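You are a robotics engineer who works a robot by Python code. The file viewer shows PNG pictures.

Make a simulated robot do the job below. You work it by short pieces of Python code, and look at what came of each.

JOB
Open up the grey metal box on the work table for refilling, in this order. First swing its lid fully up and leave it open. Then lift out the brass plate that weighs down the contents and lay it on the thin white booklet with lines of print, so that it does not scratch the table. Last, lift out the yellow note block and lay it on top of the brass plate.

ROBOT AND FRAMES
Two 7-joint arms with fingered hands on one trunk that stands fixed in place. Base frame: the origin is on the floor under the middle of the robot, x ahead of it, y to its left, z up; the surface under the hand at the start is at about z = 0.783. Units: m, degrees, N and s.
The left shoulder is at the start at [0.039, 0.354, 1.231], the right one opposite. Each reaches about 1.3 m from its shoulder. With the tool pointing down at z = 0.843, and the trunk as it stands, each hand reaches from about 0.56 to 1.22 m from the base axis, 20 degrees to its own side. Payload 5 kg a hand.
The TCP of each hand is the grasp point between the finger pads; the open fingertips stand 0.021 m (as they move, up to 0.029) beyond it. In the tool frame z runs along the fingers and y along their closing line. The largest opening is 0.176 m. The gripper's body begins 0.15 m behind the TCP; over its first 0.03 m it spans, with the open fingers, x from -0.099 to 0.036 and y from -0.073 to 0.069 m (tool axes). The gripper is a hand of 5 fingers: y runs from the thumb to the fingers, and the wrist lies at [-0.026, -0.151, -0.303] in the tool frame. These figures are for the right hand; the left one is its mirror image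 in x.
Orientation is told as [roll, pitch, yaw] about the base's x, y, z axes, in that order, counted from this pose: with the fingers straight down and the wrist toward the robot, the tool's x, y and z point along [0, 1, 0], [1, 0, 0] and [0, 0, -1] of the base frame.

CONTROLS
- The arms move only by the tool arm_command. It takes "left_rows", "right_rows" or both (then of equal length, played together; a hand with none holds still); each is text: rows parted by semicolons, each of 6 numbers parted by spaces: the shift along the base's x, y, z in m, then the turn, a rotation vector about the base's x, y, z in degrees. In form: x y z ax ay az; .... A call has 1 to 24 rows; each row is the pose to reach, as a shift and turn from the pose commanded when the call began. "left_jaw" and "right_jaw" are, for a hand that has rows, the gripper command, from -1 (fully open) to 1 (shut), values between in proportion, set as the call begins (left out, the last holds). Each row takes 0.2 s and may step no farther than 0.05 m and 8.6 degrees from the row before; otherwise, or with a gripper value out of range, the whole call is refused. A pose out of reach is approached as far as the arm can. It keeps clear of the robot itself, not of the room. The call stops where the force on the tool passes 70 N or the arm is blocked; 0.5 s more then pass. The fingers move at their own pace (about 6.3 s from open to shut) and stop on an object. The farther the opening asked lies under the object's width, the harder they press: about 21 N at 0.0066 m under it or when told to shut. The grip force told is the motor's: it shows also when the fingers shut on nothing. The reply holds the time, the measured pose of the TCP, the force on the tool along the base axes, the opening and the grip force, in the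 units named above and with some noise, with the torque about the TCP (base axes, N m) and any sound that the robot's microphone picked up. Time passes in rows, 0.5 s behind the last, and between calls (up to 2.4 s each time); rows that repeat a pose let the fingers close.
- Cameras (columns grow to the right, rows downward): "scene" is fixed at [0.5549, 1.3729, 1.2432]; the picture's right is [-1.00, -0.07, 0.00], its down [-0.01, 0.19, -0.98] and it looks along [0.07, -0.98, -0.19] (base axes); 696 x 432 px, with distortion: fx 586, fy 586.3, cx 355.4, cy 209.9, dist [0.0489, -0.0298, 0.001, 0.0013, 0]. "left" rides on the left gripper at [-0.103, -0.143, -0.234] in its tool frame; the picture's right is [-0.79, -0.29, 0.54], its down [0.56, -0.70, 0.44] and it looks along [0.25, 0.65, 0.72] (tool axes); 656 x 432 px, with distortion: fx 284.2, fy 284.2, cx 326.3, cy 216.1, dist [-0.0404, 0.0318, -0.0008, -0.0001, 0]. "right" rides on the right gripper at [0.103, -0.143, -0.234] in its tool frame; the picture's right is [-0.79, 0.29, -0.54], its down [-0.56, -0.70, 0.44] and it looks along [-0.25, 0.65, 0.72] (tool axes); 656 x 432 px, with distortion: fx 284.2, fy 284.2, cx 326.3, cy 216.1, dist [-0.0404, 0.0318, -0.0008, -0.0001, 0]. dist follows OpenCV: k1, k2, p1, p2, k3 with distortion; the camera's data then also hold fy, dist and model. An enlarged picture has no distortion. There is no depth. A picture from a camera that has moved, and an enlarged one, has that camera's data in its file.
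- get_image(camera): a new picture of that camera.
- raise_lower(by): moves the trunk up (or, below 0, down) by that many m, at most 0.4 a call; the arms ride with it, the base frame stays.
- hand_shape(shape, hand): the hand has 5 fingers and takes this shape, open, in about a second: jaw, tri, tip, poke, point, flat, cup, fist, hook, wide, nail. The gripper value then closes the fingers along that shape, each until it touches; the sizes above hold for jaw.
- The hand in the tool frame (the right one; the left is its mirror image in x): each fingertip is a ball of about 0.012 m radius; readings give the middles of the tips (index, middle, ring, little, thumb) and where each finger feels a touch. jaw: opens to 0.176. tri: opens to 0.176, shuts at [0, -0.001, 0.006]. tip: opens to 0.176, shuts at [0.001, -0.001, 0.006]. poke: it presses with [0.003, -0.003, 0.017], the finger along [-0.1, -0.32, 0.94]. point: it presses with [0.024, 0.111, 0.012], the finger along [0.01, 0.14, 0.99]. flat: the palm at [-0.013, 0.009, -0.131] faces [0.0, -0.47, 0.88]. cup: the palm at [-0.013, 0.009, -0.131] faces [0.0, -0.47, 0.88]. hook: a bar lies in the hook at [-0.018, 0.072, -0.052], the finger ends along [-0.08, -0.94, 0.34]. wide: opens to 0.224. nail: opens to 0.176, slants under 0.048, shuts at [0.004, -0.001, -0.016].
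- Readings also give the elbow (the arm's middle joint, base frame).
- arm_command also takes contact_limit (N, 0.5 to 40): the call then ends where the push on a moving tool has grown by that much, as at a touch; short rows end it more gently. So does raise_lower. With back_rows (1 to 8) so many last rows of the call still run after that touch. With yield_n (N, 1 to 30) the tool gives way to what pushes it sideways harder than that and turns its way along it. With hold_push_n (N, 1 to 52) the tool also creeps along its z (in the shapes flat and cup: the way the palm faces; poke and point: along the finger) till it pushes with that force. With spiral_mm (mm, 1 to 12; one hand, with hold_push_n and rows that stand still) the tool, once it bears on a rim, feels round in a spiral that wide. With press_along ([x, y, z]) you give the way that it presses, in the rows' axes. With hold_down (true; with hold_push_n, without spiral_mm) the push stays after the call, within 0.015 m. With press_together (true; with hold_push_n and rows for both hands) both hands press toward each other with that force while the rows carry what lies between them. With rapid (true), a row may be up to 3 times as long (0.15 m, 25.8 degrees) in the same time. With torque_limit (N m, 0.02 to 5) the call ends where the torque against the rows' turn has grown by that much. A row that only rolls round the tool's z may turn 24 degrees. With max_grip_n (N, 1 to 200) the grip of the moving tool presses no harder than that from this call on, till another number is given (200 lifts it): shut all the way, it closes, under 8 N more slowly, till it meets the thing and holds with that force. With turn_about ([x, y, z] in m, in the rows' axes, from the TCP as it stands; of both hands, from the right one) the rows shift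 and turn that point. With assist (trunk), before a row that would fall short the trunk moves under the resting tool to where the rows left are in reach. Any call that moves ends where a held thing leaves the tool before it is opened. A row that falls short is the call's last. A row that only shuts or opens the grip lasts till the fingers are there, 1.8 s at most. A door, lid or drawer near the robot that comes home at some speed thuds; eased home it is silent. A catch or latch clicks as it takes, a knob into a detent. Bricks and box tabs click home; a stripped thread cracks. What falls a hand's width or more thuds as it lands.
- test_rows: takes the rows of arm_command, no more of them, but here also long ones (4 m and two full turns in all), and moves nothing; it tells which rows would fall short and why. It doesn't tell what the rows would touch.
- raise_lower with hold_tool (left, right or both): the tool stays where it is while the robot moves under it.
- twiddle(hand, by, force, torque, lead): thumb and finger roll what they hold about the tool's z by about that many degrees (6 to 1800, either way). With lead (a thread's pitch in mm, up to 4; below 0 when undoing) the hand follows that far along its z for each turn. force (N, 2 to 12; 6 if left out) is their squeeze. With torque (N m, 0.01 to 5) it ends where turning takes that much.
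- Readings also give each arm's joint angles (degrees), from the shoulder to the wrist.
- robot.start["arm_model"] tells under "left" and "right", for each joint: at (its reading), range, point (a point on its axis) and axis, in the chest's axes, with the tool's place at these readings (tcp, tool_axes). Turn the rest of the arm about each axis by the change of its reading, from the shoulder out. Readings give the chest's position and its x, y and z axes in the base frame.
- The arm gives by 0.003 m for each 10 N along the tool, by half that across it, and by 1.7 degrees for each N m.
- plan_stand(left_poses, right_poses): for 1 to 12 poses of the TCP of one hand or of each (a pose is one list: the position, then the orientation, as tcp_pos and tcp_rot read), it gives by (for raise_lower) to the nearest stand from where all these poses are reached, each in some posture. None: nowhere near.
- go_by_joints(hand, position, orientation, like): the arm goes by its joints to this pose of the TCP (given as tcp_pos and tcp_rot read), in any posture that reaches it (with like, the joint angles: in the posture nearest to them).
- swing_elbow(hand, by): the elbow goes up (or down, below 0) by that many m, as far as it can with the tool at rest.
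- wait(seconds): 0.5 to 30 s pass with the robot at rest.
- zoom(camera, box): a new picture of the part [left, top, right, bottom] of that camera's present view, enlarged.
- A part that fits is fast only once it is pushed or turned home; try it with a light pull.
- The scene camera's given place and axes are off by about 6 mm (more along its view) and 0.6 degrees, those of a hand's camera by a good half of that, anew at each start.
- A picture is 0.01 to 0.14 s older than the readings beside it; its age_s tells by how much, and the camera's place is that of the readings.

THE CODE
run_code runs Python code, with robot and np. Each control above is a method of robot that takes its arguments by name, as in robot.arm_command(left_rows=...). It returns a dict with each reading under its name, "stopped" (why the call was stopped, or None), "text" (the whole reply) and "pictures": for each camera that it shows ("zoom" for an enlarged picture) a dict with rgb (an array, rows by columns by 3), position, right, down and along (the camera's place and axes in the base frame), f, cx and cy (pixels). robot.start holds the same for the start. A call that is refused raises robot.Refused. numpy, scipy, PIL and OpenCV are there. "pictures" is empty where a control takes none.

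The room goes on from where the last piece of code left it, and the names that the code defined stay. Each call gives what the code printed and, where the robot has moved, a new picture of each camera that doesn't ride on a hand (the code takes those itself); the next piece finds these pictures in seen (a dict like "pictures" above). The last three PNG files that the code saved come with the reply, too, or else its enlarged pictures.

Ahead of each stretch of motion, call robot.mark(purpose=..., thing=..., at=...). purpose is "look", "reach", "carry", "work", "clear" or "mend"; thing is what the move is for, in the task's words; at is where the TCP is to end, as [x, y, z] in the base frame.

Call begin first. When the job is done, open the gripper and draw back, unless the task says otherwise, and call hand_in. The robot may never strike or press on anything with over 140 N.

Request:
begin()

```text
The code runs in /workdir/runs/start0.
time: 0.0
left_tcp_pos: [0.7247, 0.4786, 1.1374]
left_tcp_rot: [0.1, 0.2, 0.1]
left_ft_force: [-0.1, -0.4, 0.3]
left_ft_torque: [0.02, -0.02, -0.04]
left_finger_gap: 0.1755
left_finger_force: 0.1
left_shape: jaw
left_fingertips: [[-0.0102, 0.0996, 0.006], [0.0188, 0.1005, 0.007], [0.0481, 0.1012, 0.0006], [0.0746, 0.0974, -0.0318], [0.0004, -0.1014, 0.0039]]
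left_joint angles: [62.9, 44.5, -15.0, 115.0, 53.6, -116.2, 31.0]
left_elbow: [0.3678, 0.699, 1.074]
right_tcp_pos: [0.8199, -0.2789, 1.2033]
right_tcp_rot: [-0.1, 0.1, 0.0]
right_ft_force: [0.1, -0.8, 0.0]
right_ft_torque: [-0.02, -0.01, -0.06]
right_finger_gap: 0.1754
right_finger_force: 0.1
right_shape: jaw
right_fingertips: [[0.0107, 0.0998, 0.0057], [-0.0187, 0.0994, 0.0065], [-0.048, 0.1003, -0.0001], [-0.0753, 0.098, -0.0311], [-0.0005, -0.1012, 0.0038]]
right_joint angles: [101.1, 40.3, -65.0, 100.1, -112.3, 97.4, -126.9]
right_elbow: [0.437, -0.6523, 1.2926]
trunk travel left (down, up): [-0.391, 0.41]
chest position: [0.0372, 0.0001, 1.2319]
chest axes: [[0.996, 0.0004, -0.0895], [-0.0004, 1.0, -0.0001], [0.0895, 0.0001, 0.996]]
at 0 s; pictures: scene
```

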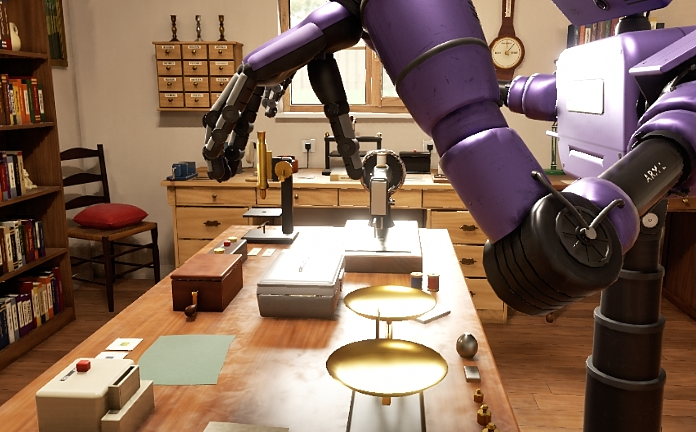

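```python
from PIL import Image
import json
def save(p,name):
    Image.fromarray(p['rgb']).save(name)
print(robot.start.keys())
print(robot.start['arm_model'])
L=robot.get_image(camera='left'); R=robot.get_image(camera='right')
print(L['text']); 
pl=L['pictures']['left']; pr=R['pictures']['right']
print({k:v for k,v in pl.items() if k!='rgb'})
print({k:v for k,v in pr.items() if k!='rgb'})
save(pl,'l0.png'); save(pr,'r0.png')
Z=robot.zoom(camera='scene',box=[200,200,440,350]); save(Z['pictures']['zoom'],'z0.png')
print({k:v for k,v in Z['pictures']['zoom'].items() if k!='rgb'})
```

```text
dict_keys(['stopped', 'text', 'time', 'left_tcp_pos', 'left_tcp_rot', 'left_ft_force', 'left_ft_torque', 'left_finger_gap', 'left_finger_force', 'left_shape', 'left_fingertips', 'left_joint angles', 'left_elbow', 'right_tcp_pos', 'right_tcp_rot', 'right_ft_force', 'right_ft_torque', 'right_finger_gap', 'right_finger_force', 'right_shape', 'right_fingertips', 'right_joint angles', 'right_elbow', 'trunk travel left (down, up)', 'chest position', 'chest axes', 'pictures', 'arm_model'])
{'left': {'at': [62.9, 44.45, -14.97, 115.05, 53.64, -116.23, 31.03], 'range': [[-66.0, 170.0], [-23.0, 147.0], [-147.0, 147.0], [2.0, 144.0], [-164.0, 164.0], [-115.0, 115.0], [-172.0, 172.0]], 'point': [[0.0021, 0.2683, -0.0007], [0.0021, 0.354, -0.0006], [0.098, 0.4589, -0.048], [0.3434, 0.6969, -0.1295], [0.4127, 0.649, -0.003], [0.4952, 0.5037, 0.2621], [0.5326, 0.5039, 0.2218]], 'axis': [[0.0, -1.0, -0.0001], [0.4427, -0.0001, 0.8967], [-0.6401, -0.7003, 0.3159], [0.4923, -0.6896, -0.5311], [-0.2634, 0.4636, -0.846], [-0.3763, -0.8569, -0.3524], [-0.6804, -0.0026, 0.7328]], 'slides': [False, False, False, False, False, False, False], 'tcp': [0.6762, 0.4783, -0.0236], 'tool_axes': [[-0.0017, 1.0, 0.0019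], [0.9947, 0.0015, 0.1024], [0.1024, 0.0021, -0.9947]]}, 'right': {'at': [101.13, 40.33, -65.05, 100.09, -112.3, 97.39, -126.85], 'range': [[-66.0, 170.0], [-23.0, 147.0], [-147.0, 147.0], [2.0, 144.0], [-164.0, 164.0], [-115.0, 115.0], [-172.0, 172.0]], 'point': [[0.0021, -0.2685, -0.0007], [0.0021, -0.3542, -0.0007], [0.1138, -0.4511, 0.0229], [0.3923, -0.6519, 0.0978], [0.4738, -0.5538, 0.1804], [0.583, -0.3051, 0.3366], [0.6205, -0.3052, 0.2963]], 'axis': [[0.0, -1.0, -0.0001], [0.2072, 0.0001, -0.9783], [0.7457, -0.6472, 0.1579], [-0.455, -0.3216, 0.8304], [0.3485, 0.7938, 0.4984], [-0.5855, 0.5996, -0.5456], [0.6811, -0.0012, -0.7322]], 'slides': [False, False, False, False, False, False, False], 'tcp': [0.7642, -0.2793, 0.0511], 'tool_axes': [[0.0007, 1.0, -0.001], [0.9947, -0.0006, 0.1032], [0.1032, -0.0011, -0.9947]]}}
taken
{'position': array([0.5841, 0.3733, 1.3735]), 'right': array([-0.2864, -0.7903, -0.5416]), 'down': array([-0.7046,  0.5568, -0.4399]), 'along': array([ 0.6492,  0.2556, -0.7164]), 'f': 284.2, 'cx': 326.3, 'cy': 216.1, 'fy': 284.2, 'dist': array([-0.0404,  0.0318, -0.0008, -0.0001,  0.    ]), 'model': 'radial', 'age_s': 0.041}
{'position': array([ 0.6773, -0.1745,  1.4357]), 'right': array([ 0.2873, -0.7913,  0.5398]), 'down': array([-0.7033, -0.5568, -0.442 ]), 'along': array([ 0.6503, -0.2527, -0.7165]), 'f': 284.2, 'cx': 326.3, 'cy': 216.1, 'fy': 284.2, 'dist': array([-0.0404,  0.0318, -0.0008, -0.0001,  0.    ]), 'model': 'radial', 'age_s': 0.028}
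{'position': array([0.5549, 1.3729, 1.2432]), 'right': array([-0.9973, -0.074 ,  0.    ]), 'down': array([-0.014 ,  0.1887, -0.9819]), 'along': array([ 0.0726, -0.9792, -0.1892]), 'f': 1702.2, 'cx': 450.4, 'cy': 28.8, 'age_s': 0.046}
at 0 s; pictures: l0.png, r0.png, z0.png
```

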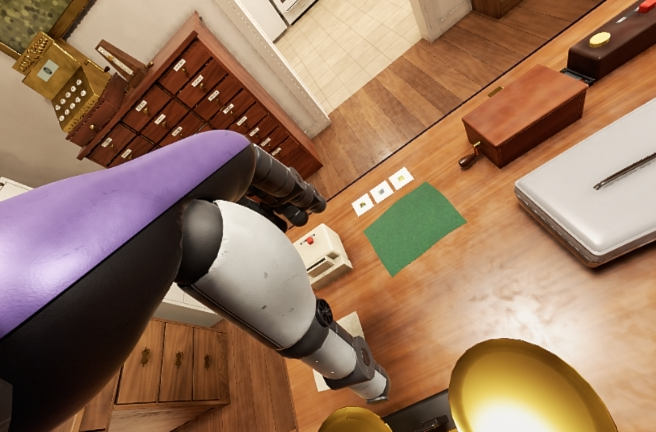

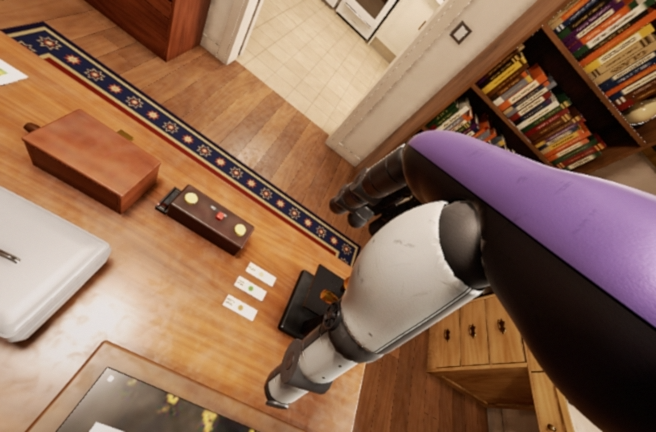

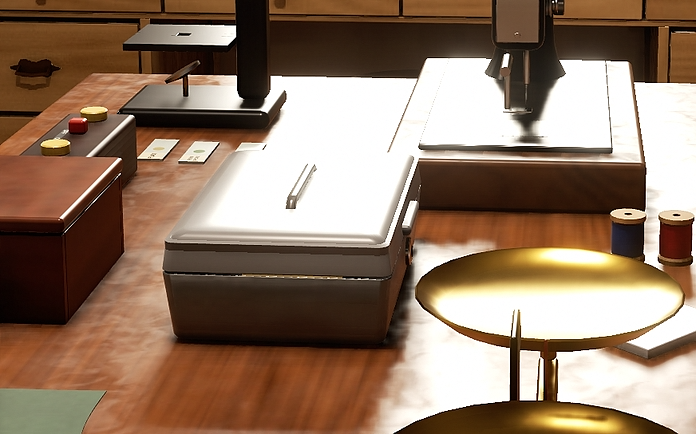

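```python
def zoom(cam,box,name):
    Z=robot.zoom(camera=cam,box=box); p=Z['pictures']['zoom']; save(p,name); return p
z1=zoom('scene',[250,240,366,325],'z1.png')
z2=zoom('left',[480,90,656,280],'z2.png')
z3=zoom('right',[0,170,200,360],'z3.png')
for z in (z1,z2,z3): print(z['rgb'].shape,{k:v for k,v in z.items() if k!='rgb'})
```

```text
(434, 696, 3) {'position': array([0.5549, 1.3729, 1.2432]), 'right': array([-0.9973, -0.074 ,  0.    ]), 'down': array([-0.014 ,  0.1887, -0.9819]), 'along': array([ 0.0726, -0.9792, -0.1892]), 'f': 3002.9, 'cx': 590.5, 'cy': -153.9, 'age_s': 0.046}
(437, 656, 3) {'position': array([0.5841, 0.3733, 1.3735]), 'right': array([-0.2864, -0.7903, -0.5416]), 'down': array([-0.7046,  0.5568, -0.4399]), 'along': array([ 0.6492,  0.2556, -0.7164]), 'f': 646.0, 'cx': -98.3, 'cy': 289.7, 'age_s': 0.041}
(437, 656, 3) {'position': array([ 0.6773, -0.1745,  1.4357]), 'right': array([ 0.2873, -0.7913,  0.5398]), 'down': array([-0.7033, -0.5568, -0.442 ]), 'along': array([ 0.6503, -0.2527, -0.7165]), 'f': 646.0, 'cx': 754.1, 'cy': 105.6, 'age_s': 0.028}
at 0 s; pictures: z1.png, z2.png, z3.png
```

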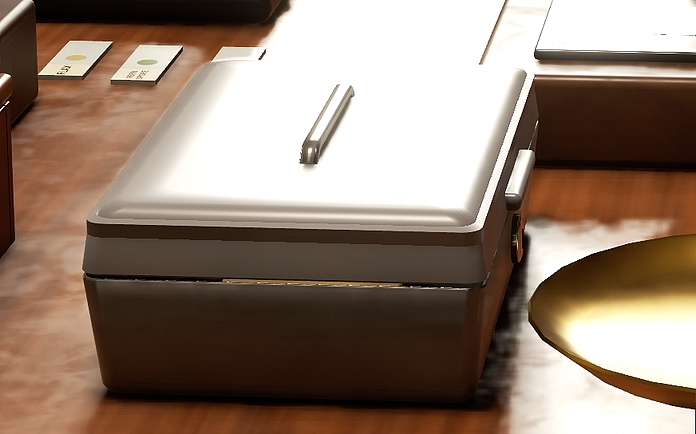

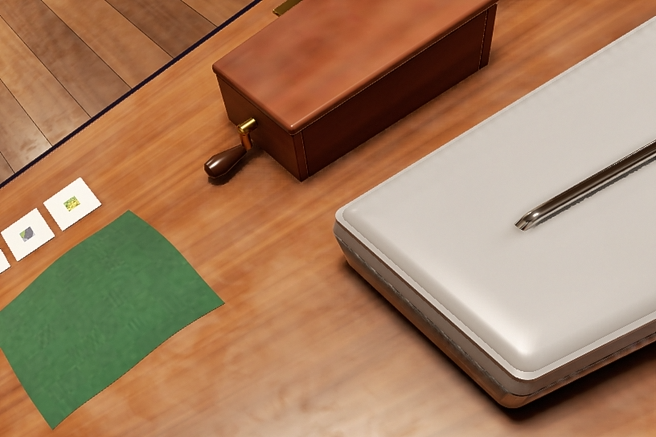

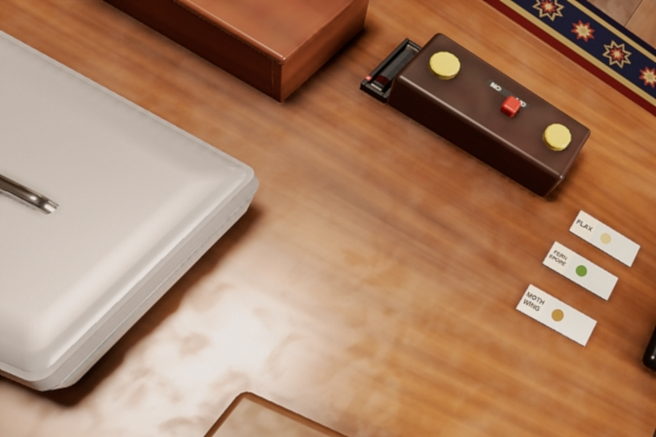

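```python
import cv2
def ray(p,u,v):
    f=p['f']; fy=p.get('fy',f)
    if 'dist' in p and p['dist'] is not None:
        K=np.array([[f,0,p['cx']],[0,fy,p['cy']],[0,0,1.]])
        x,y=cv2.undistortPoints(np.array([[[u,v]]],float),K,np.array(p['dist']))[0,0]
    else:
        x=(u-p['cx'])/f; y=(v-p['cy'])/fy
    d=np.array(p['right'])*x+np.array(p['down'])*y+np.array(p['along'])
    return np.array(p['position']),d/np.linalg.norm(d)
def onz(p,u,v,z):
    o,d=ray(p,u,v); return o+d*(z-o[2])/d[2]
def tri(*obs):
    A=np.zeros((3,3));b=np.zeros(3);rs=[]
    for p,u,v in obs:
        o,d=ray(p,u,v); M=np.eye(3)-np.outer(d,d);A+=M;b+=M@o;rs.append((o,M))
    X=np.linalg.solve(A,b); return X.round(4),[round(float(np.linalg.norm(M@(X-o))),4) for o,M in rs]
def proj(p,X):
    X=np.array(X,float)-np.array(p['position'])
    c=np.array([X@p['right'],X@p['down'],X@p['along']]); x,y=c[0]/c[2],c[1]/c[2]
    if 'dist' in p and p['dist'] is not None:
        k1,k2,p1,p2,k3=p['dist']; r=x*x+y*y; s=1+k1*r+k2*r*r+k3*r**3
        x,y=x*s+2*p1*x*y+p2*(r+2*x*x),y*s+p1*(r+2*y*y)+2*p2*x*y
    return np.array([p['f']*x+p['cx'],p.get('fy',p['f'])*y+p['cy']])
np.set_printoptions(precision=4,suppress=True)
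print('lid far-left top',tri((z1,87,222),(z2,335,213)))
print('lid near-left top',tri((z1,478,228),(z2,526,381)))
print('handle left end',tri((z1,309,160),(z2,520,225)))
print('handle right end',tri((z1,345,92),(z3,55,209)))
print('far right', tri((z1,208,63),(z3,255,172)))
print('near right', tri((z1,530,70),(z3,40,380)))
print('bottom far-left',onz(z1,105,392,.783),'near-left',onz(z1,470,404,.783), onz(z2,512,408,.783))
print('wood box', tri((z2,293,130),(Z['pictures']['zoom'],62,222)), tri((z3,281,62),(Z['pictures']['zoom'],121,158)), onz(z2,303,181,.783), onz(z3,282,102,.783))
print('table z',tri((z3,557,315),(z1,241,52)),tri((z3,581,271),(z1,147,62)),tri((z3,605,239),(z1,76,58)))
z4=zoom('scene',[320,255,370,305],'z4.png')
z5=zoom('scene',[380,260,496,345],'z5.png')
z6=zoom('scene',[120,330,340,432],'z6.png')
```

```text
lid far-left top (array([0.8529, 0.2023, 0.857 ]), [0.0027, 0.0027])
lid near-left top (array([0.6899, 0.2032, 0.8579]), [0.0022, 0.0022])
handle left end (array([0.7714, 0.1359, 0.8651]), [0.0028, 0.0028])
handle right end (array([0.7696, 0.0383, 0.8678]), [0.0016, 0.0016])
far right (array([ 0.8481, -0.0284,  0.8626]), [0.0022, 0.0022])
near right (array([ 0.6892, -0.0272,  0.8619]), [0.0011, 0.0011])
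bottom far-left [0.8444 0.2053 0.783 ] near-left [0.6911 0.2074 0.783 ] [0.6967 0.1977 0.783 ]
wood box (array([0.9366, 0.1764, 0.8621]), [0.0023, 0.0023]) (array([0.9328, 0.0168, 0.8672]), [0.0005, 0.0005]) [0.9399 0.1748 0.783 ] [0.9389 0.019  0.783 ]
table z (array([ 0.8837, -0.2941,  0.7972]), [0.0021, 0.0021]) (array([ 0.9379, -0.2961,  0.7891]), [0.0003, 0.0003]) (array([ 0.9814, -0.3029,  0.7889]), [0.0002, 0.0002])
at 0 s; pictures: z4.png, z5.png, z6.png
```

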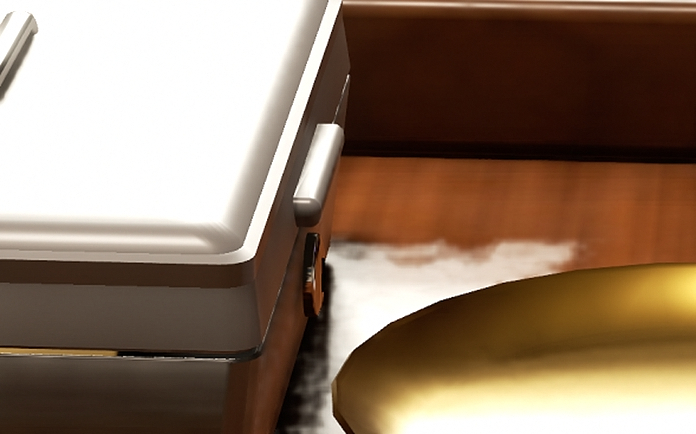

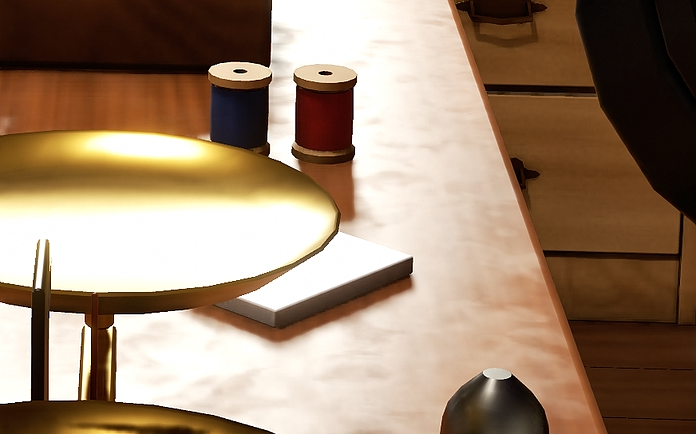

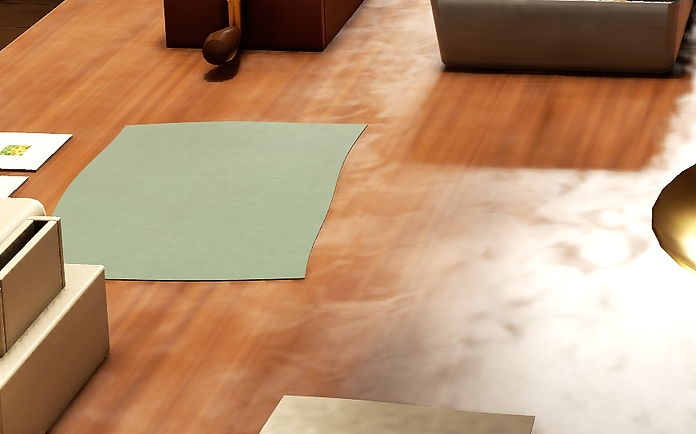

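```python
print('white thing',onz(z5,275,328,.783),onz(z5,413,274,.783),onz(z5,275,311,.790),onz(z5,413,257,.790),onz(z5,340,231,.79),onz(z5,235,299,.79))
print('paper',onz(z6,284,396,.783),onz(z6,535,416,.783))
print('spools',onz(z5,324,156,.783),onz(z5,240,153,.783))
sc=robot.get_image(camera='scene')['pictures']['scene']
print('pan far', tri((sc,390,302),(pl,535,420)))
for z in (0.86,0.88,0.9,0.92): print(z,onz(sc,390,302,z),onz(sc,387,366,z),onz(sc,344,302,z),onz(sc,436,302,z),onz(pl,535,420,z))
z7=zoom('left',[270,290,420,432],'z7.png')
z8=zoom('scene',[180,380,340,432],'z8.png')
z9=zoom('scene',[300,270,520,432],'z9.png')
```

```text
white thing [0.4994 0.2209 0.783 ] [0.4388 0.1561 0.783 ] [0.4995 0.2203 0.79  ] [0.4388 0.1546 0.79  ] [0.4677 0.1251 0.79  ] [0.5152 0.2084 0.79  ]
paper [0.8218 0.6128 0.783 ] [0.7048 0.6206 0.783 ]
spools [0.4677 0.0037 0.783 ] [0.5072 0.0022 0.783 ]
pan far (array([0.5632, 0.3981, 0.8928]), [0.0036, 0.0036])
0.86 [0.5679 0.3075 0.86  ] [0.568  0.5774 0.86  ] [0.6552 0.3142 0.86  ] [0.4808 0.3006 0.86  ] [0.558  0.3996 0.86  ]
0.88 [0.5672 0.3631 0.88  ] [0.5674 0.6189 0.88  ] [0.6499 0.3695 0.88  ] [0.4847 0.3565 0.88  ] [0.559  0.3986 0.88  ]
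0.9 [0.5666 0.4187 0.9   ] [0.5667 0.6604 0.9   ] [0.6447 0.4247 0.9   ] [0.4885 0.4125 0.9   ] [0.56   0.3976 0.9   ]
0.92 [0.5659 0.4744 0.92  ] [0.566  0.7019 0.92  ] [0.6395 0.48   0.92  ] [0.4924 0.4685 0.92  ] [0.561  0.3966 0.92  ]
at 0 s; pictures: z7.png, z8.png, z9.png
```

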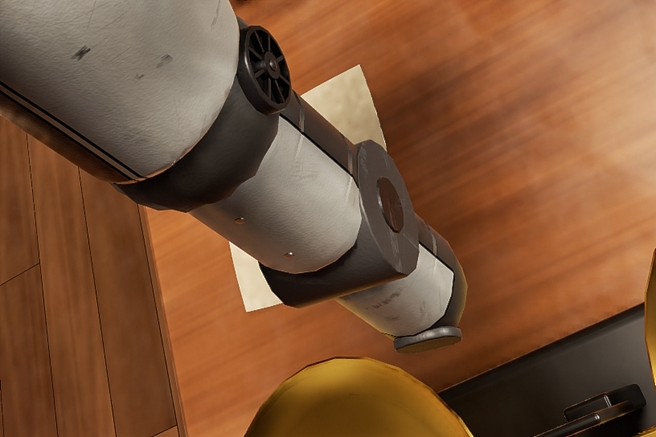

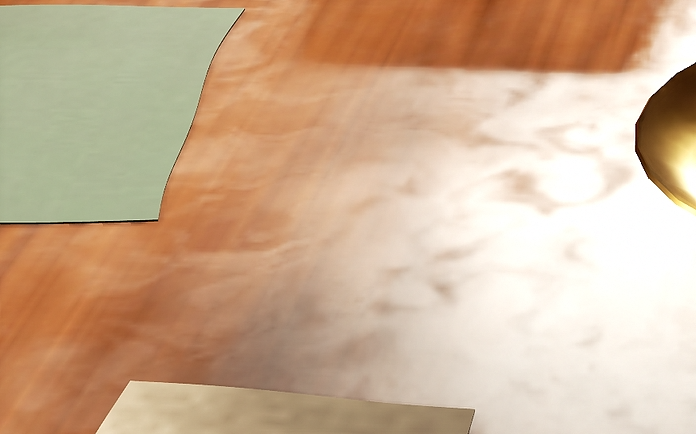

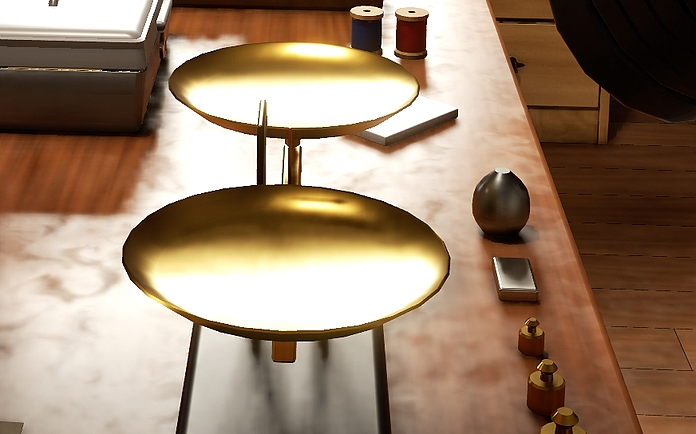

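```python
za=zoom('scene',[190,20,400,200],'za.png')
zb=zoom('scene',[310,110,390,190],'zb.png')
zc=zoom('right',[240,300,380,420],'zc.png')
def ony(p,u,v,y):
    o,d=ray(p,u,v); return o+d*(y-o[1])/d[1]
print('lip',[ony(z4,u,v,0.119) for u,v in[(294,199),(320,199),(296,226),(318,226)]])
print('lip far', ony(z4,343,127,0.057),ony(z4,318,124,0.057))
print('lock',ony(z4,315,233,0.088),ony(z4,315,318,0.088),ony(z4,305,275,0.098),ony(z4,322,275,0.088))
print('seam',ony(z4,262,352,0.198),ony(z4,350,75,-0.022),ony(z1,83,272,0.2),ony(z1,486,285,0.2))
```

```text
lip [array([0.6851, 0.119 , 0.8455]), array([0.6784, 0.119 , 0.8456]), array([0.6846, 0.119 , 0.8382]), array([0.6789, 0.119 , 0.8384])]
lip far [0.6782 0.057  0.8463] [0.685 0.057 0.847]
lock [0.6828 0.088  0.8264] [0.6829 0.088  0.8029] [0.6845 0.098  0.8181] [0.681  0.088  0.8149]
seam [0.6849 0.198  0.8317] [ 0.6835 -0.022   0.8379] [0.8533 0.2    0.8333] [0.685 0.2   0.832]
at 0 s; pictures: za.png, zb.png, zc.png
```

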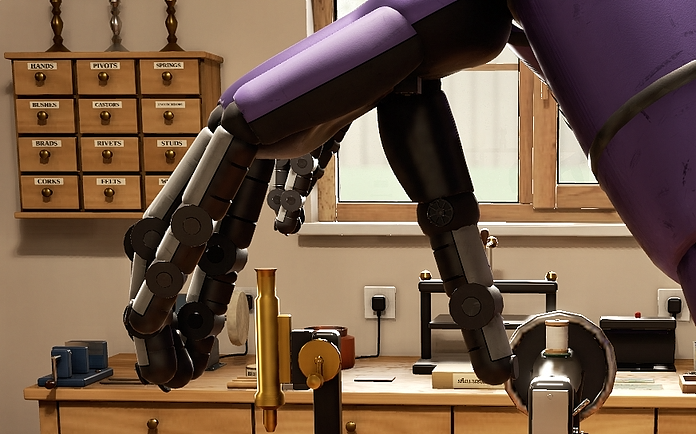

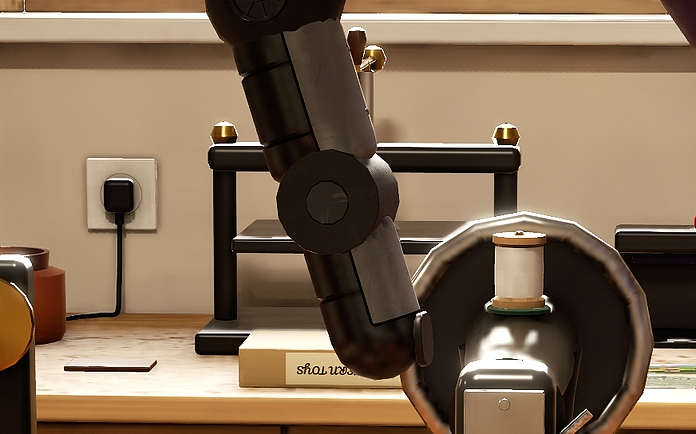

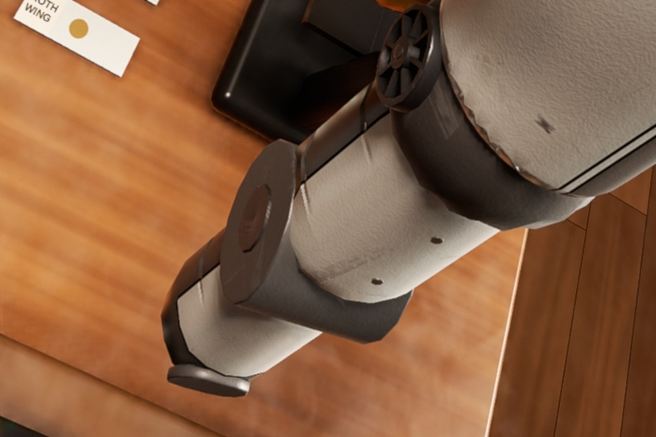

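```python
from scipy.spatial.transform import Rotation as Rot, Slerp
R0=np.array([[0,1,0],[1,0,0],[0,0,-1.]]).T
def Rm(rpy): return Rot.from_euler('xyz',rpy,degrees=True).as_matrix()@R0
def rpy_of(R): return Rot.from_matrix(R@R0.T).as_euler('xyz',degrees=True)
cmd={'left':(np.array(robot.start['left_tcp_pos']),Rm([0,0,0])),'right':(np.array(robot.start['right_tcp_pos']),Rm([0,0,0]))}
def rows_for(hand,poses):
    p0,Ra=cmd[hand]; out=[]
    for p,R in poses:
        rv=Rot.from_matrix(R@Ra.T).as_rotvec(degrees=True)
        out.append(' '.join('%.5f'%x for x in list(np.array(p)-p0)+list(rv)))
    return '; '.join(out)
for hand in ('left','right'):
  for th in (35,45,55):
    R=Rm([0,-th,0]); p=np.array([0.670,0.088,0.824])-R@np.array([0,-0.05,0.005])
    t=robot.test_rows(**{hand+'_rows':rows_for(hand,[(p+[-0.02,0,0.12],R),(p,R),(np.array([0.89,0.088,0.98]),Rm([0,0,0]))])})
    print(hand,th,p,t['text'])
print(t.keys())
for yaw in (0,-45,-90,45):
    print(yaw,robot.plan_stand(left_poses=[[0.51,0.146,0.81,0,0,yaw]])['text'], '|',robot.plan_stand(right_poses=[[0.51,0.146,0.81,0,0,-yaw]])['text'])
```

```text
left 35 [0.7081 0.088  0.8568] every row is in reach
left fingertips at the last pose, as now bent (base frame): [[0.989, 0.077, 0.975], [0.988, 0.107, 0.974], [0.989, 0.136, 0.981], [0.986, 0.163, 1.013], [0.788, 0.088, 0.977]]
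left 45 [0.7018 0.088  0.8629] every row is in reach
left fingertips at the last pose, as now bent (base frame): [[0.989, 0.077, 0.975], [0.988, 0.107, 0.974], [0.989, 0.136, 0.981], [0.986, 0.163, 1.013], [0.788, 0.088, 0.977]]
left 55 [0.6946 0.088  0.8678] every row is in reach
left fingertips at the last pose, as now bent (base frame): [[0.989, 0.077, 0.975], [0.988, 0.107, 0.974], [0.989, 0.136, 0.981], [0.986, 0.163, 1.013], [0.788, 0.088, 0.977]]
right 35 [0.7081 0.088  0.8568] every row is in reach
right fingertips at the last pose, as now bent (base frame): [[0.989, 0.098, 0.974], [0.989, 0.068, 0.973], [0.99, 0.039, 0.98], [0.986, 0.012, 1.012], [0.788, 0.088, 0.976]]
right 45 [0.7018 0.088  0.8629] every row is in reach
right fingertips at the last pose, as now bent (base frame): [[0.989, 0.098, 0.974], [0.989, 0.068, 0.973], [0.99, 0.039, 0.98], [0.986, 0.012, 1.012], [0.788, 0.088, 0.976]]
right 55 [0.6946 0.088  0.8678] every row is in reach
right fingertips at the last pose, as now bent (base frame): [[0.989, 0.098, 0.974], [0.989, 0.068, 0.973], [0.99, 0.039, 0.98], [0.986, 0.012, 1.012], [0.788, 0.088, 0.976]]
dict_keys(['stopped', 'text', 'every row is in reach', 'right fingertips at the last pose, as now bent (base frame)', 'pictures'])
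0 by: 0.0 | by: 0.0
-45 by: 0.0 | by: 0.0
-90 by: 0.0 | by: 0.0
45 by: 0.0 | by: 0.0
at 0 s; pictures: scene
```

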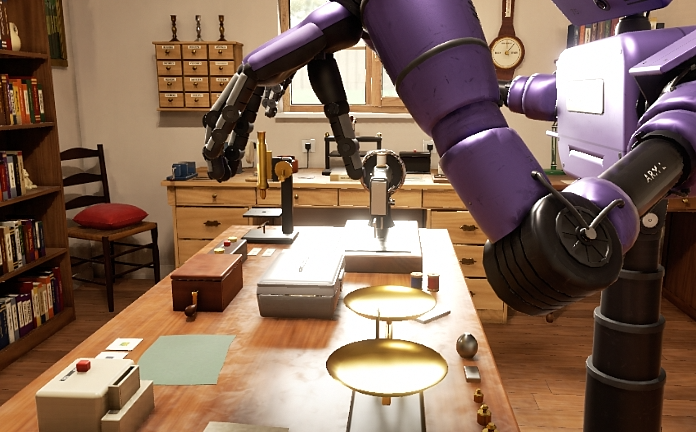

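```python
AM=robot.start['arm_model']
st=robot.start
def fk(hand,q,s=None):
    s=s or st
    m=AM[hand]; C=np.array(s['chest axes']).T; c=np.array(s['chest position'])
    R=np.eye(3);t=np.zeros(3);pts=[];axs=[]
    for i in range(7):
        p=np.array(m['point'][i]);a=np.array(m['axis'][i]);a=a/np.linalg.norm(a)
        pts.append(c+C@(R@p+t));axs.append(C@R@a)
        Ri=Rot.from_rotvec(a*np.radians(q[i]-m['at'][i])).as_matrix()
        t=R@(p-Ri@p)+t; R=R@Ri
    return c+C@(R@np.array(m['tcp'])+t), C@R@np.array(m['tool_axes']).T, np.array(pts), np.array(axs)
for h in('left','right'):
    p,R,pts,_=fk(h,st[h+'_joint angles']); print(p,rpy_of(R));print(pts)
def sim(hand,q,poses,verbose=1):
    q=np.array(q,float); rg=np.array(AM[hand]['range'])
    for k,(p,R) in enumerate(poses):
        for it in range(30):
            P,Q,pts,axs=fk(hand,q)
            e=np.r_[p-P,Rot.from_matrix(R@Q.T).as_rotvec()]
            J=np.array([np.r_[np.cross(a,P-o),a] for a,o in zip(axs,pts)]).T
            dq=J.T@np.linalg.solve(J@J.T+1e-4*np.eye(6),e)
            q=np.clip(q+np.degrees(dq),rg[:,0],rg[:,1])
        if k%verbose==verbose-1 or k==len(poses)-1: print(k,'err',round(np.linalg.norm(e),4),'q',q.round(0),'elb',pts[3].round(2),'wr',pts[5].round(2))
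    return q
def lin(a,b,n):
    S=Slerp([0,1],Rot.from_matrix([a[1],b[1]]))
    return [(np.array(a[0])+(np.array(b[0])-np.array(a[0]))*t,S(t).as_matrix()) for t in np.arange(1,n+1)/n]
for h in('left','right'):
    A=(np.array([0.69,0.088,1.0]),Rm([0,-40,0]));B=(np.array([0.70,0.088,0.863]),Rm([0,-45,0]));C=(np.array([0.89,0.088,0.98]),Rm([0,0,0]))
    print(h); sim(h,st[h+'_joint angles'],lin(cmd[h],A,12)+lin(A,B,4)+lin(B,C,8),4)
Z0=Z['pictures']['zoom']
print('sew base',onz(Z0,645,212,.783),onz(Z0,420,208,.783),onz(sc,418,221,.83), ony(sc,380,153,-0.22),ony(sc,360,175,-0.5),ony(sc,405,175,-0.5),ony(sc,380,150,-0.5))
print('microscope',onz(Z0,200,128,.783),ony(sc,262,131,-0.48))
```

```text
[0.7087 0.4794 1.1477] [ 0.1554 -0.7317  0.1682]
[[0.0391 0.2684 1.231 ]
 [0.0391 0.3541 1.2311]
 [0.1303 0.4591 1.1753]
 [0.3671 0.6974 1.0723]
 [0.4476 0.6496 1.192 ]
 [0.554  0.5044 1.4485]
 [0.5876 0.5047 1.405 ]]
[ 0.8029 -0.2785  1.2145] [-0.0728 -0.788   0.0667]
[[ 0.0393 -0.2684  1.231 ]
 [ 0.0394 -0.3541  1.2311]
 [ 0.1528 -0.4509  1.2445]
 [ 0.4371 -0.6514  1.2941]
 [ 0.5256 -0.5533  1.3691]
 [ 0.648  -0.3045  1.515 ]
 [ 0.6818 -0.3045  1.4716]]
left
3 err 0.0 q [  55.   39.  -23.  130.   38. -109.   42.] elb [0.37 0.66 1.01] wr [0.5  0.37 1.35]
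7 err 0.0 q [  51.   31.  -40.  139.   12. -105.   51.] elb [0.38 0.59 0.95] wr [0.43 0.24 1.25]
11 err 0.0 q [  48.   22.  -62.  136.  -20. -101.   58.] elb [0.38 0.51 0.9 ] wr [0.38 0.11 1.13]
15 err 0.0 q [ 38.  28. -71. 128. -37. -86.  72.] elb [0.3  0.56 0.86] wr [0.38 0.11 0.97]
19 err 0.0 q [ 52.  20. -54. 117.   2. -94.  57.] elb [0.41 0.5  0.93] wr [0.54 0.11 1.14]
23 err 0.0 q [  68.   11.  -44.   88.   26. -100.   44.] elb [0.5  0.42 1.04] wr [0.74 0.11 1.28]
right
3 err 0.0 q [  96.   35.  -71.  116. -130.   95. -108.] elb [ 0.47 -0.61  1.25] wr [ 0.56 -0.18  1.4 ]
7 err 0.0 q [  92.   23.  -83.  124. -153.  103.  -91.] elb [ 0.51 -0.52  1.22] wr [ 0.46 -0.06  1.27]
11 err 0.0 q [  98.    4. -105.  120. -164.  111.  -69.] elb [ 0.54 -0.36  1.25] wr [0.38 0.06 1.13]
15 err 0.0 q [ 100.   -7. -128.  112. -164.  108.  -45.] elb [ 0.53 -0.27  1.26] wr [0.38 0.06 0.97]
19 err 0.0 q [ 108.    4. -115.  103. -141.   80.  -66.] elb [ 0.53 -0.36  1.34] wr [0.54 0.06 1.14]
23 err 0.0 q [ 109.    3. -106.   73. -108.   68. -103.] elb [ 0.53 -0.34  1.35] wr [0.74 0.06 1.28]
sew base [ 0.4879 -0.1368  0.783 ] [ 0.6948 -0.134   0.783 ] [ 0.4871 -0.5832  0.83  ] [ 0.606  -0.22    1.0937] [ 0.6789 -0.5     0.9961] [ 0.5344 -0.5     0.9975] [ 0.6151 -0.5     1.0769]
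microscope [ 0.9629 -0.4149  0.783 ] [ 0.9903 -0.48    1.1364]
at 0 s; pictures: none, as the robot has not moved
```

```python
CAM={}
for h,p in(('left',pl),('right',pr)):
    R=Rm(st[h+'_tcp_rot']);t=np.array(st[h+'_tcp_pos'])
    CAM[h]={k:R.T@np.array(p[k]) for k in('right','down','along')};CAM[h]['position']=R.T@(p['position']-t)
def vcam(h,pose):
    t,R=pose;c={k:R@v for k,v in CAM[h].items()};c['position']=c['position']+t
    c.update(f=284.2,cx=326.3,cy=216.1,dist=pl['dist']);return c
for pos,rpy in[([0.70,0.40,1.13],[0,0,0]),([0.66,0.36,1.12],[0,0,-15]),([0.66,0.36,1.12],[0,0,-25]),([0.66,0.25,1.10],[0,0,-20]),([0.64,0.15,1.08],[0,0,-20]),([0.62,0.2,1.08],[0,0,-20]),([0.66,0.12,1.05],[0,0,0]),([0.75,0.09,1.05],[0,0,-90]),([0.6,0.12,1.0],[0,0,-90]),([0.6,0.12,1.0],[0,0,-45])]:
    c=vcam('left',(np.array(pos),Rm(rpy)));print(pos,rpy,[proj(c,X).round() for X in([0.5,0.22,.79],[0.44,0.155,.79],[0.585,0.137,.79],[0.524,0.07,.79],[0.68,0.088,0.84])])
for yaw in(0,-20):
    A0=(np.array([0.65,0.26,1.1]),Rm([0,0,yaw]));A=(np.array([0.67,0.088,0.95]),Rm([0,-40,yaw]));B=(np.array([0.70,0.078,0.863]),Rm([0,-45,yaw]));C=(np.array([0.89,0.088,0.98]),Rm([0,0,yaw]))
    print(yaw); sim('left',st['left_joint angles'],lin(cmd['left'],A0,8)+lin(A0,A,8)+lin(A,B,4)+lin(B,C,8),4)
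```

```text
[0.7, 0.4, 1.13] [0, 0, 0] [array([645., 424.]), array([838., 507.]), array([641., 325.]), array([794., 360.]), array([616., 238.])]
[0.66, 0.36, 1.12] [0, 0, -15] [array([576., 352.]), array([679., 363.]), array([557., 271.]), array([639., 267.]), array([521., 205.])]
[0.66, 0.36, 1.12] [0, 0, -25] [array([569., 325.]), array([655., 317.]), array([536., 252.]), array([605., 236.]), array([494., 195.])]
[0.66, 0.25, 1.1] [0, 0, -20] [array([523., 395.]), array([611., 403.]), array([502., 308.]), array([573., 303.]), array([465., 243.])]
[0.64, 0.15, 1.08] [0, 0, -20] [array([461., 435.]), array([539., 447.]), array([449., 344.]), array([514., 342.]), array([415., 276.])]
[0.62, 0.2, 1.08] [0, 0, -20] [array([472., 396.]), array([546., 401.]), array([459., 312.]), array([522., 307.]), array([425., 248.])]
[0.66, 0.12, 1.05] [0, 0, 0] [array([406., 463.]), array([478., 513.]), array([427., 374.]), array([495., 402.]), array([414., 296.])]
[0.75, 0.09, 1.05] [0, 0, -90] [array([662., 331.]), array([657., 258.]), array([529., 300.]), array([534., 241.]), array([442., 294.])]
[0.6, 0.12, 1.0] [0, 0, -90] [array([509., 354.]), array([517., 285.]), array([416., 323.]), array([429., 266.]), array([338., 316.])]
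[0.6, 0.12, 1.0] [0, 0, -45] [array([455., 424.]), array([523., 392.]), array([408., 331.]), array([462., 300.]), array([352., 276.])]
0
3 err 0.0001 q [  68.   43.  -29.  122.   56. -115.   46.] elb [0.39 0.68 1.09] wr [0.54 0.4  1.42]
7 err 0.0001 q [  76.   39.  -44.  127.   58. -115.   63.] elb [0.43 0.65 1.13] wr [0.5  0.29 1.4 ]
11 err 0.0 q [  69.   36.  -60.  139.   25. -109.   72.] elb [0.43 0.62 1.07] wr [0.41 0.2  1.26]
15 err 0.0 q [  63.   29.  -83.  136.  -16. -105.   80.] elb [0.43 0.56 1.  ] wr [0.36 0.11 1.08]
19 err 0.0 q [ 58.  29. -91. 127. -29. -97.  87.] elb [0.4  0.57 0.96] wr [0.38 0.1  0.97]
23 err 0.0 q [ 69.  27. -73. 117.  13. -92.  75.] elb [0.46 0.55 1.04] wr [0.54 0.11 1.14]
27 err 0.0 q [ 80.  19. -63.  88.  42. -92.  57.] elb [0.51 0.49 1.13] wr [0.74 0.11 1.28]
-20
3 err 0.0 q [  63.   40.  -21.  120.   57. -115.   34.] elb [0.39 0.66 1.06] wr [0.54 0.42 1.42]
7 err 0.0 q [  64.   33.  -26.  125.   58. -115.   37.] elb [0.42 0.61 1.04] wr [0.52 0.34 1.4 ]
11 err 0.0 q [ 48.  33. -33. 139.  32. -95.  40.] elb [0.36 0.61 0.94] wr [0.44 0.28 1.26]
15 err 0.0 q [ 29.  31. -46. 140.  -7. -70.  45.] elb [0.25 0.59 0.84] wr [0.39 0.22 1.08]
19 err 0.0 q [ 20.  31. -47. 130. -22. -52.  51.] elb [0.19 0.59 0.81] wr [0.41 0.21 0.97]
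23 err 0.0 q [ 48.  26. -45. 118.  18. -77.  39.] elb [0.37 0.55 0.91] wr [0.56 0.19 1.14]
27 err 0.0 q [ 69.  15. -44.  88.  39. -91.  26.] elb [0.49 0.46 1.04] wr [0.76 0.16 1.28]
at 0 s; pictures: none, as the robot has not moved
```

```python
last=robot.start
def jaw_for(g): return float(np.clip(1-2*g/0.176,-1,1))
def show(r,h='left'):
    print('t',r['time'],'stopped',r['stopped'])
    for k in r:
        if k.startswith(h+'_') or k.startswith(h+' ') or 'sound' in k or k=='chest position': print('  ',k,r[k])
def go(h,poses,jaw=None,quiet=False,**kw):
    global last
    a={h+'_rows':rows_for(h,poses)}
    if jaw is not None: a[h+'_jaw']=jaw
    r=robot.arm_command(**a,**kw); last=r
    if r['stopped'] or 'yield_n' in kw or 'hold_push_n' in kw: cmd[h]=(np.array(r[h+'_tcp_pos']),Rm(r[h+'_tcp_rot']))
    else: cmd[h]=(np.array(poses[-1][0]),poses[-1][1])
    if not quiet: show(r,h)
    return r
def ease(n):
    t=np.arange(1,n+1)/n; return 0.35*t+0.65*(3*t*t-2*t**3)
def line(a,b,n):
    S=Slerp([0,1],Rot.from_matrix([a[1],b[1]]))
    return [(np.array(a[0])+(np.array(b[0])-np.array(a[0]))*t,S(min(t,1)).as_matrix()) for t in ease(n)]
def P(pos,rpy): return (np.array(pos,float),Rm(rpy))
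A0=P([0.66,0.26,1.09],[0,-3,-10])
print(robot.test_rows(left_rows=rows_for('left',line(cmd['left'],A0,8)))['text'])
robot.mark(purpose='reach',thing='lid of the grey metal box',at=[0.70,0.088,0.86])
r=go('left',line(cmd['left'],A0,8),jaw=jaw_for(0.075))
print(r['text'])
def pic(c,name):
    p=robot.get_image(camera=c)['pictures'][c]; save(p,name); return p
l1=pic('left','l1.png')
```

```text
every row is in reach
left fingertips at the last pose, as now bent (base frame): [[0.755, 0.232, 1.09], [0.761, 0.261, 1.089], [0.766, 0.29, 1.096], [0.766, 0.317, 1.128], [0.559, 0.277, 1.082]]
t 2.8 stopped None
   left_tcp_pos [0.6573, 0.2601, 1.0918]
   left_tcp_rot [0.0, -2.9, -9.8]
   left_ft_force [-0.8, 0.0, 0.3]
   left_ft_torque [0.01, -0.01, 0.03]
   left_finger_gap 0.0741
   left_finger_force 0.1
   left_shape jaw
   left_fingertips [[-0.0117, 0.0495, 0.0063], [0.0191, 0.0502, 0.0075], [0.0486, 0.0512, -0.0001], [0.0739, 0.0539, -0.0223], [-0.0004, -0.0512, 0.0055]]
   left_joint angles [76.7, 46.4, -46.0, 130.7, 61.5, -103.3, 56.9]
   left_elbow [0.3967, 0.6973, 1.1479]
   left joints allow a turn about the tool's z of [220.0, -140.0]
   chest position [0.0362, -0.0001, 1.2328]
time: 2.8
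left_tcp_pos: [0.6573, 0.2601, 1.0918]
left_tcp_rot: [0.0, -2.9, -9.8]
left_ft_force: [-0.8, 0.0, 0.3]
left_ft_torque: [0.01, -0.01, 0.03]
left_finger_gap: 0.0741
left_finger_force: 0.1
left_shape: jaw
left_fingertips: [[-0.0117, 0.0495, 0.0063], [0.0191, 0.0502, 0.0075], [0.0486, 0.0512, -0.0001], [0.0739, 0.0539, -0.0223], [-0.0004, -0.0512, 0.0055]]
left_joint angles: [76.7, 46.4, -46.0, 130.7, 61.5, -103.3, 56.9]
left_elbow: [0.3967, 0.6973, 1.1479]
right_tcp_pos: [0.8196, -0.2794, 1.2024]
right_tcp_rot: [-0.1, 0.2, 0.0]
right_ft_force: [-0.8, -0.3, -0.7]
right_ft_torque: [0.03, -0.01, 0.02]
right_finger_gap: 0.1754
right_finger_force: 0.2
right_shape: jaw
right_fingertips: [[0.0107, 0.0998, 0.0057], [-0.0187, 0.0994, 0.0065], [-0.048, 0.1003, -0.0001], [-0.0753, 0.098, -0.0311], [-0.0005, -0.1012, 0.0038]]
right_joint angles: [101.0, 40.4, -65.1, 100.1, -112.3, 97.4, -126.9]
right_elbow: [0.4361, -0.6498, 1.2963]
left joints allow a turn about the tool's z of: [220.0, -140.0]
trunk travel left (down, up): [-0.391, 0.41]
chest position: [0.0362, -0.0001, 1.2328]
chest axes: [[0.996, 0.0003, -0.0889], [-0.0003, 1.0, 0.0001], [0.0889, 0.0, 0.996]]
at 3 s; pictures: scene, l1.png
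```

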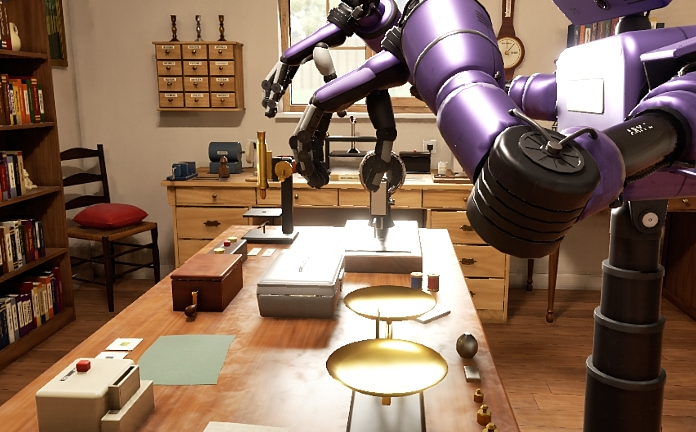

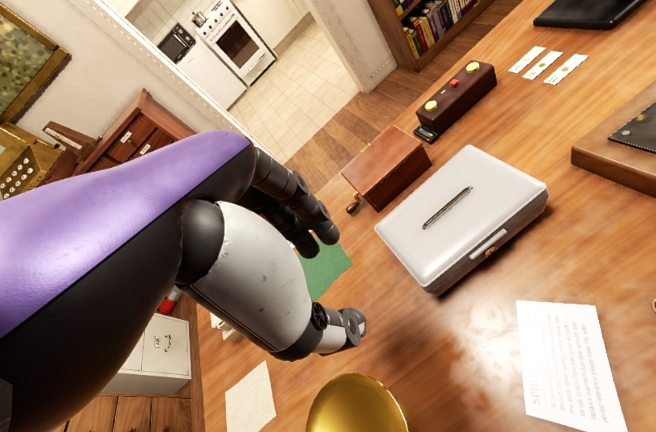

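```python
l1a=zoom('left',[490,280,656,432],'a.png')
l1b=zoom('left',[410,170,570,305],'b.png')
s1=zoom('scene',[280,80,420,210],'c.png')
```

```text
at 3 s; pictures: a.png, b.png, c.png
```

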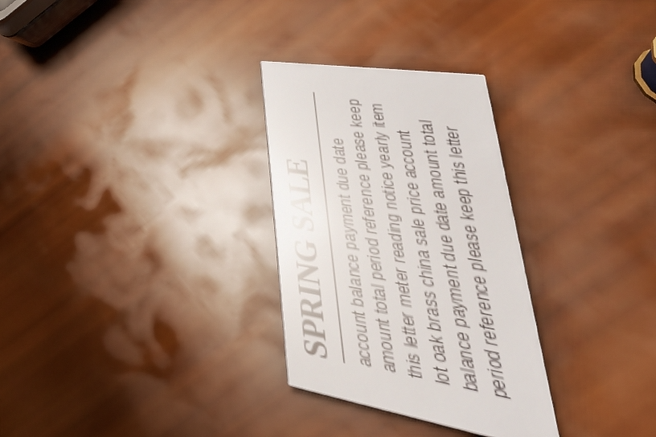

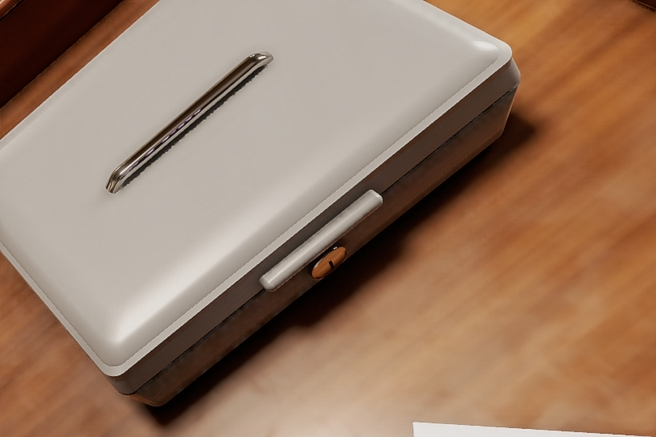

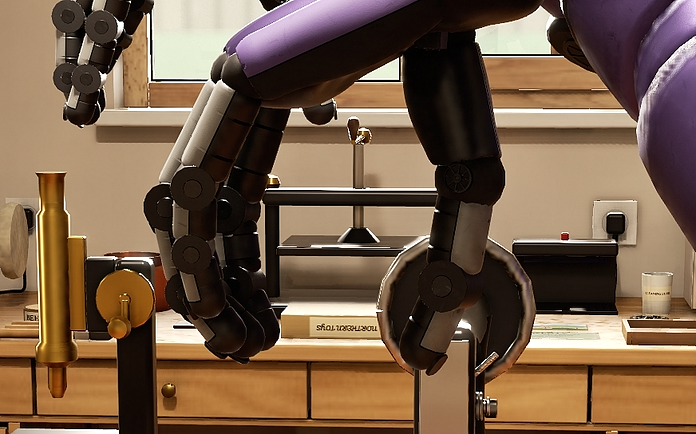

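```python
def tips(r,h='left'):
    return np.array(r[h+'_tcp_pos'])+np.array(r[h+'_fingertips'])@Rm(r[h+'_tcp_rot']).T
r1=last
T1=tips(r1);T0=tips(st)
print(T1[4],proj(s1,T1[4]),ony(s1,422,346,T1[4][1]))
print(T0[4],proj(zb,T0[4]),ony(zb,374,337,T0[4][1]))
TR=tips(st,'right');print(TR[4],proj(s1,TR[4]),ony(s1,320,108,TR[4][1]))
bk=[onz(l1a,u,v,0.790) for u,v in[(261,61),(484,75),(288,385)]]
print('booklet',bk,np.linalg.norm(bk[0]-bk[1]),np.linalg.norm(bk[0]-bk[2]),(bk[1]+bk[2])/2)
print('lip',onz(l1b,268,289,0.843),onz(l1b,382,199,0.843),onz(l1b,261,280,0.845),onz(l1b,372,190,0.845))
print(tri((l1b,266,285),(z4,307,203)),tri((l1b,376,194),(z4,331,125)),tri((l1b,330,263),(z4,319,275)))
print('handle',tri((l1b,113,188),(z2,522,224)),tri((l1b,113,188),(z1,309,160)),tri((l1b,268,57),(z3,55,209)))
print('corner near-left',tri((l1b,113,376),(z2,526,381)),tri((l1b,113,376),(z4,246,262)))
print('bottom',onz(l1b,157,406,.783),onz(l1b,503,132,.783), 'top',onz(l1b,122,374,.857),onz(l1b,511,57,.857))
```

```text
[0.6071 0.2684 1.0837] [418.1404 341.4983] [0.6048 0.2684 1.0812]
[0.6233 0.4788 1.1339] [370.183  321.9565] [0.6222 0.4788 1.1296]
[ 0.7187 -0.2794  1.1997] [316.8181 109.0399] [ 0.7159 -0.2794  1.2006]
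booklet [array([0.6122, 0.1126, 0.79  ]), array([0.5515, 0.0469, 0.79  ]), array([0.5024, 0.2146, 0.79  ])] 0.08948111802142775 0.1498862735779762 [0.5269 0.1308 0.79  ]
lip [0.6834 0.1189 0.843 ] [0.6827 0.0498 0.843 ] [0.6883 0.1182 0.845 ] [0.6884 0.0497 0.845 ]
(array([0.6832, 0.1185, 0.8449]), [0.0015, 0.0015]) (array([0.6836, 0.0505, 0.8455]), [0.0017, 0.0017]) (array([0.6839, 0.084 , 0.8142]), [0.0018, 0.0018])
handle (array([0.772 , 0.1366, 0.8667]), [0.0019, 0.0019]) (array([0.7695, 0.1375, 0.8654]), [0.0013, 0.0013]) (array([0.7678, 0.0343, 0.8746]), [0.0027, 0.0027])
corner near-left (array([0.6909, 0.2048, 0.8618]), [0.0005, 0.0005]) (array([0.6898, 0.2053, 0.8577]), [0.0022, 0.0022])
bottom [0.6963 0.2006 0.783 ] [ 0.695  -0.0331  0.783 ] top [0.6904 0.2012 0.857 ] [ 0.6909 -0.0355  0.857 ]
at 3 s; pictures: none, as the robot has not moved
```

```python
TH=np.array([-0.0004,-0.0512,0.0055])
def Pth(pos,rpy,th=TH):
    R=Rm(rpy); return (np.array(pos,float)-R@th,R)
B=Pth([0.662,0.107,0.822],[0,-45,0]);print(B[0])
path=line(cmd['left'],B,12)
sim('left',last['left_joint angles'],path,3)
print(robot.test_rows(left_rows=rows_for('left',path))['text'])
```

```text
[0.6943 0.1074 0.8621]
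2 err 0.0 q [ 71.  45. -51. 134.  47. -99.  61.] elb [0.39 0.69 1.11] wr [0.47 0.28 1.32]
5 err 0.0 q [ 63.  42. -63. 140.  17. -96.  69.] elb [0.38 0.66 1.04] wr [0.42 0.23 1.19]
8 err 0.0 q [ 54.  37. -77. 136. -15. -94.  76.] elb [0.37 0.62 0.97] wr [0.39 0.17 1.06]
11 err 0.0 q [ 50.  33. -83. 129. -33. -92.  82.] elb [0.36 0.59 0.93] wr [0.37 0.13 0.97]
every row is in reach
left fingertips at the last pose, as now bent (base frame): [[0.732, 0.096, 0.893], [0.733, 0.126, 0.893], [0.729, 0.155, 0.899], [0.715, 0.181, 0.917], [0.66, 0.107, 0.823]]
at 3 s; pictures: scene
```

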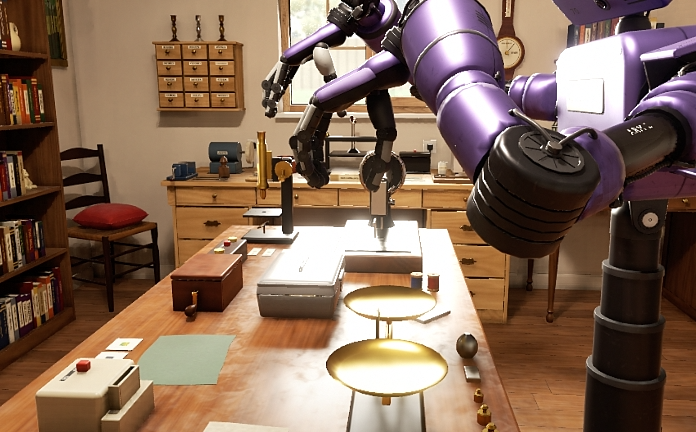

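```python
A1=Pth([0.655,0.115,0.885],[0,-38,0])
r=go('left',line(cmd['left'],A1,9))
```

```text
t 5.0 stopped None
   left_tcp_pos [0.689, 0.1161, 0.923]
   left_tcp_rot [0.2, -38.0, 0.1]
   left_ft_force [-0.4, -0.9, -0.3]
   left_ft_torque [0.07, 0.08, 0.0]
   left_finger_gap 0.0745
   left_finger_force 0.1
   left_shape jaw
   left_fingertips [[-0.0117, 0.0495, 0.0063], [0.0191, 0.0502, 0.0075], [0.0486, 0.0512, -0.0001], [0.0739, 0.0539, -0.0223], [-0.0001, -0.0519, 0.0049]]
   left_joint angles [58.3, 32.3, -80.0, 136.7, -16.7, -101.4, 77.9]
   left_elbow [0.4001, 0.5939, 0.9776]
   left joints allow a turn about the tool's z of [320.0, -80.0]
   chest position [0.0366, 0.0004, 1.2326]
at 5 s; pictures: scene
```

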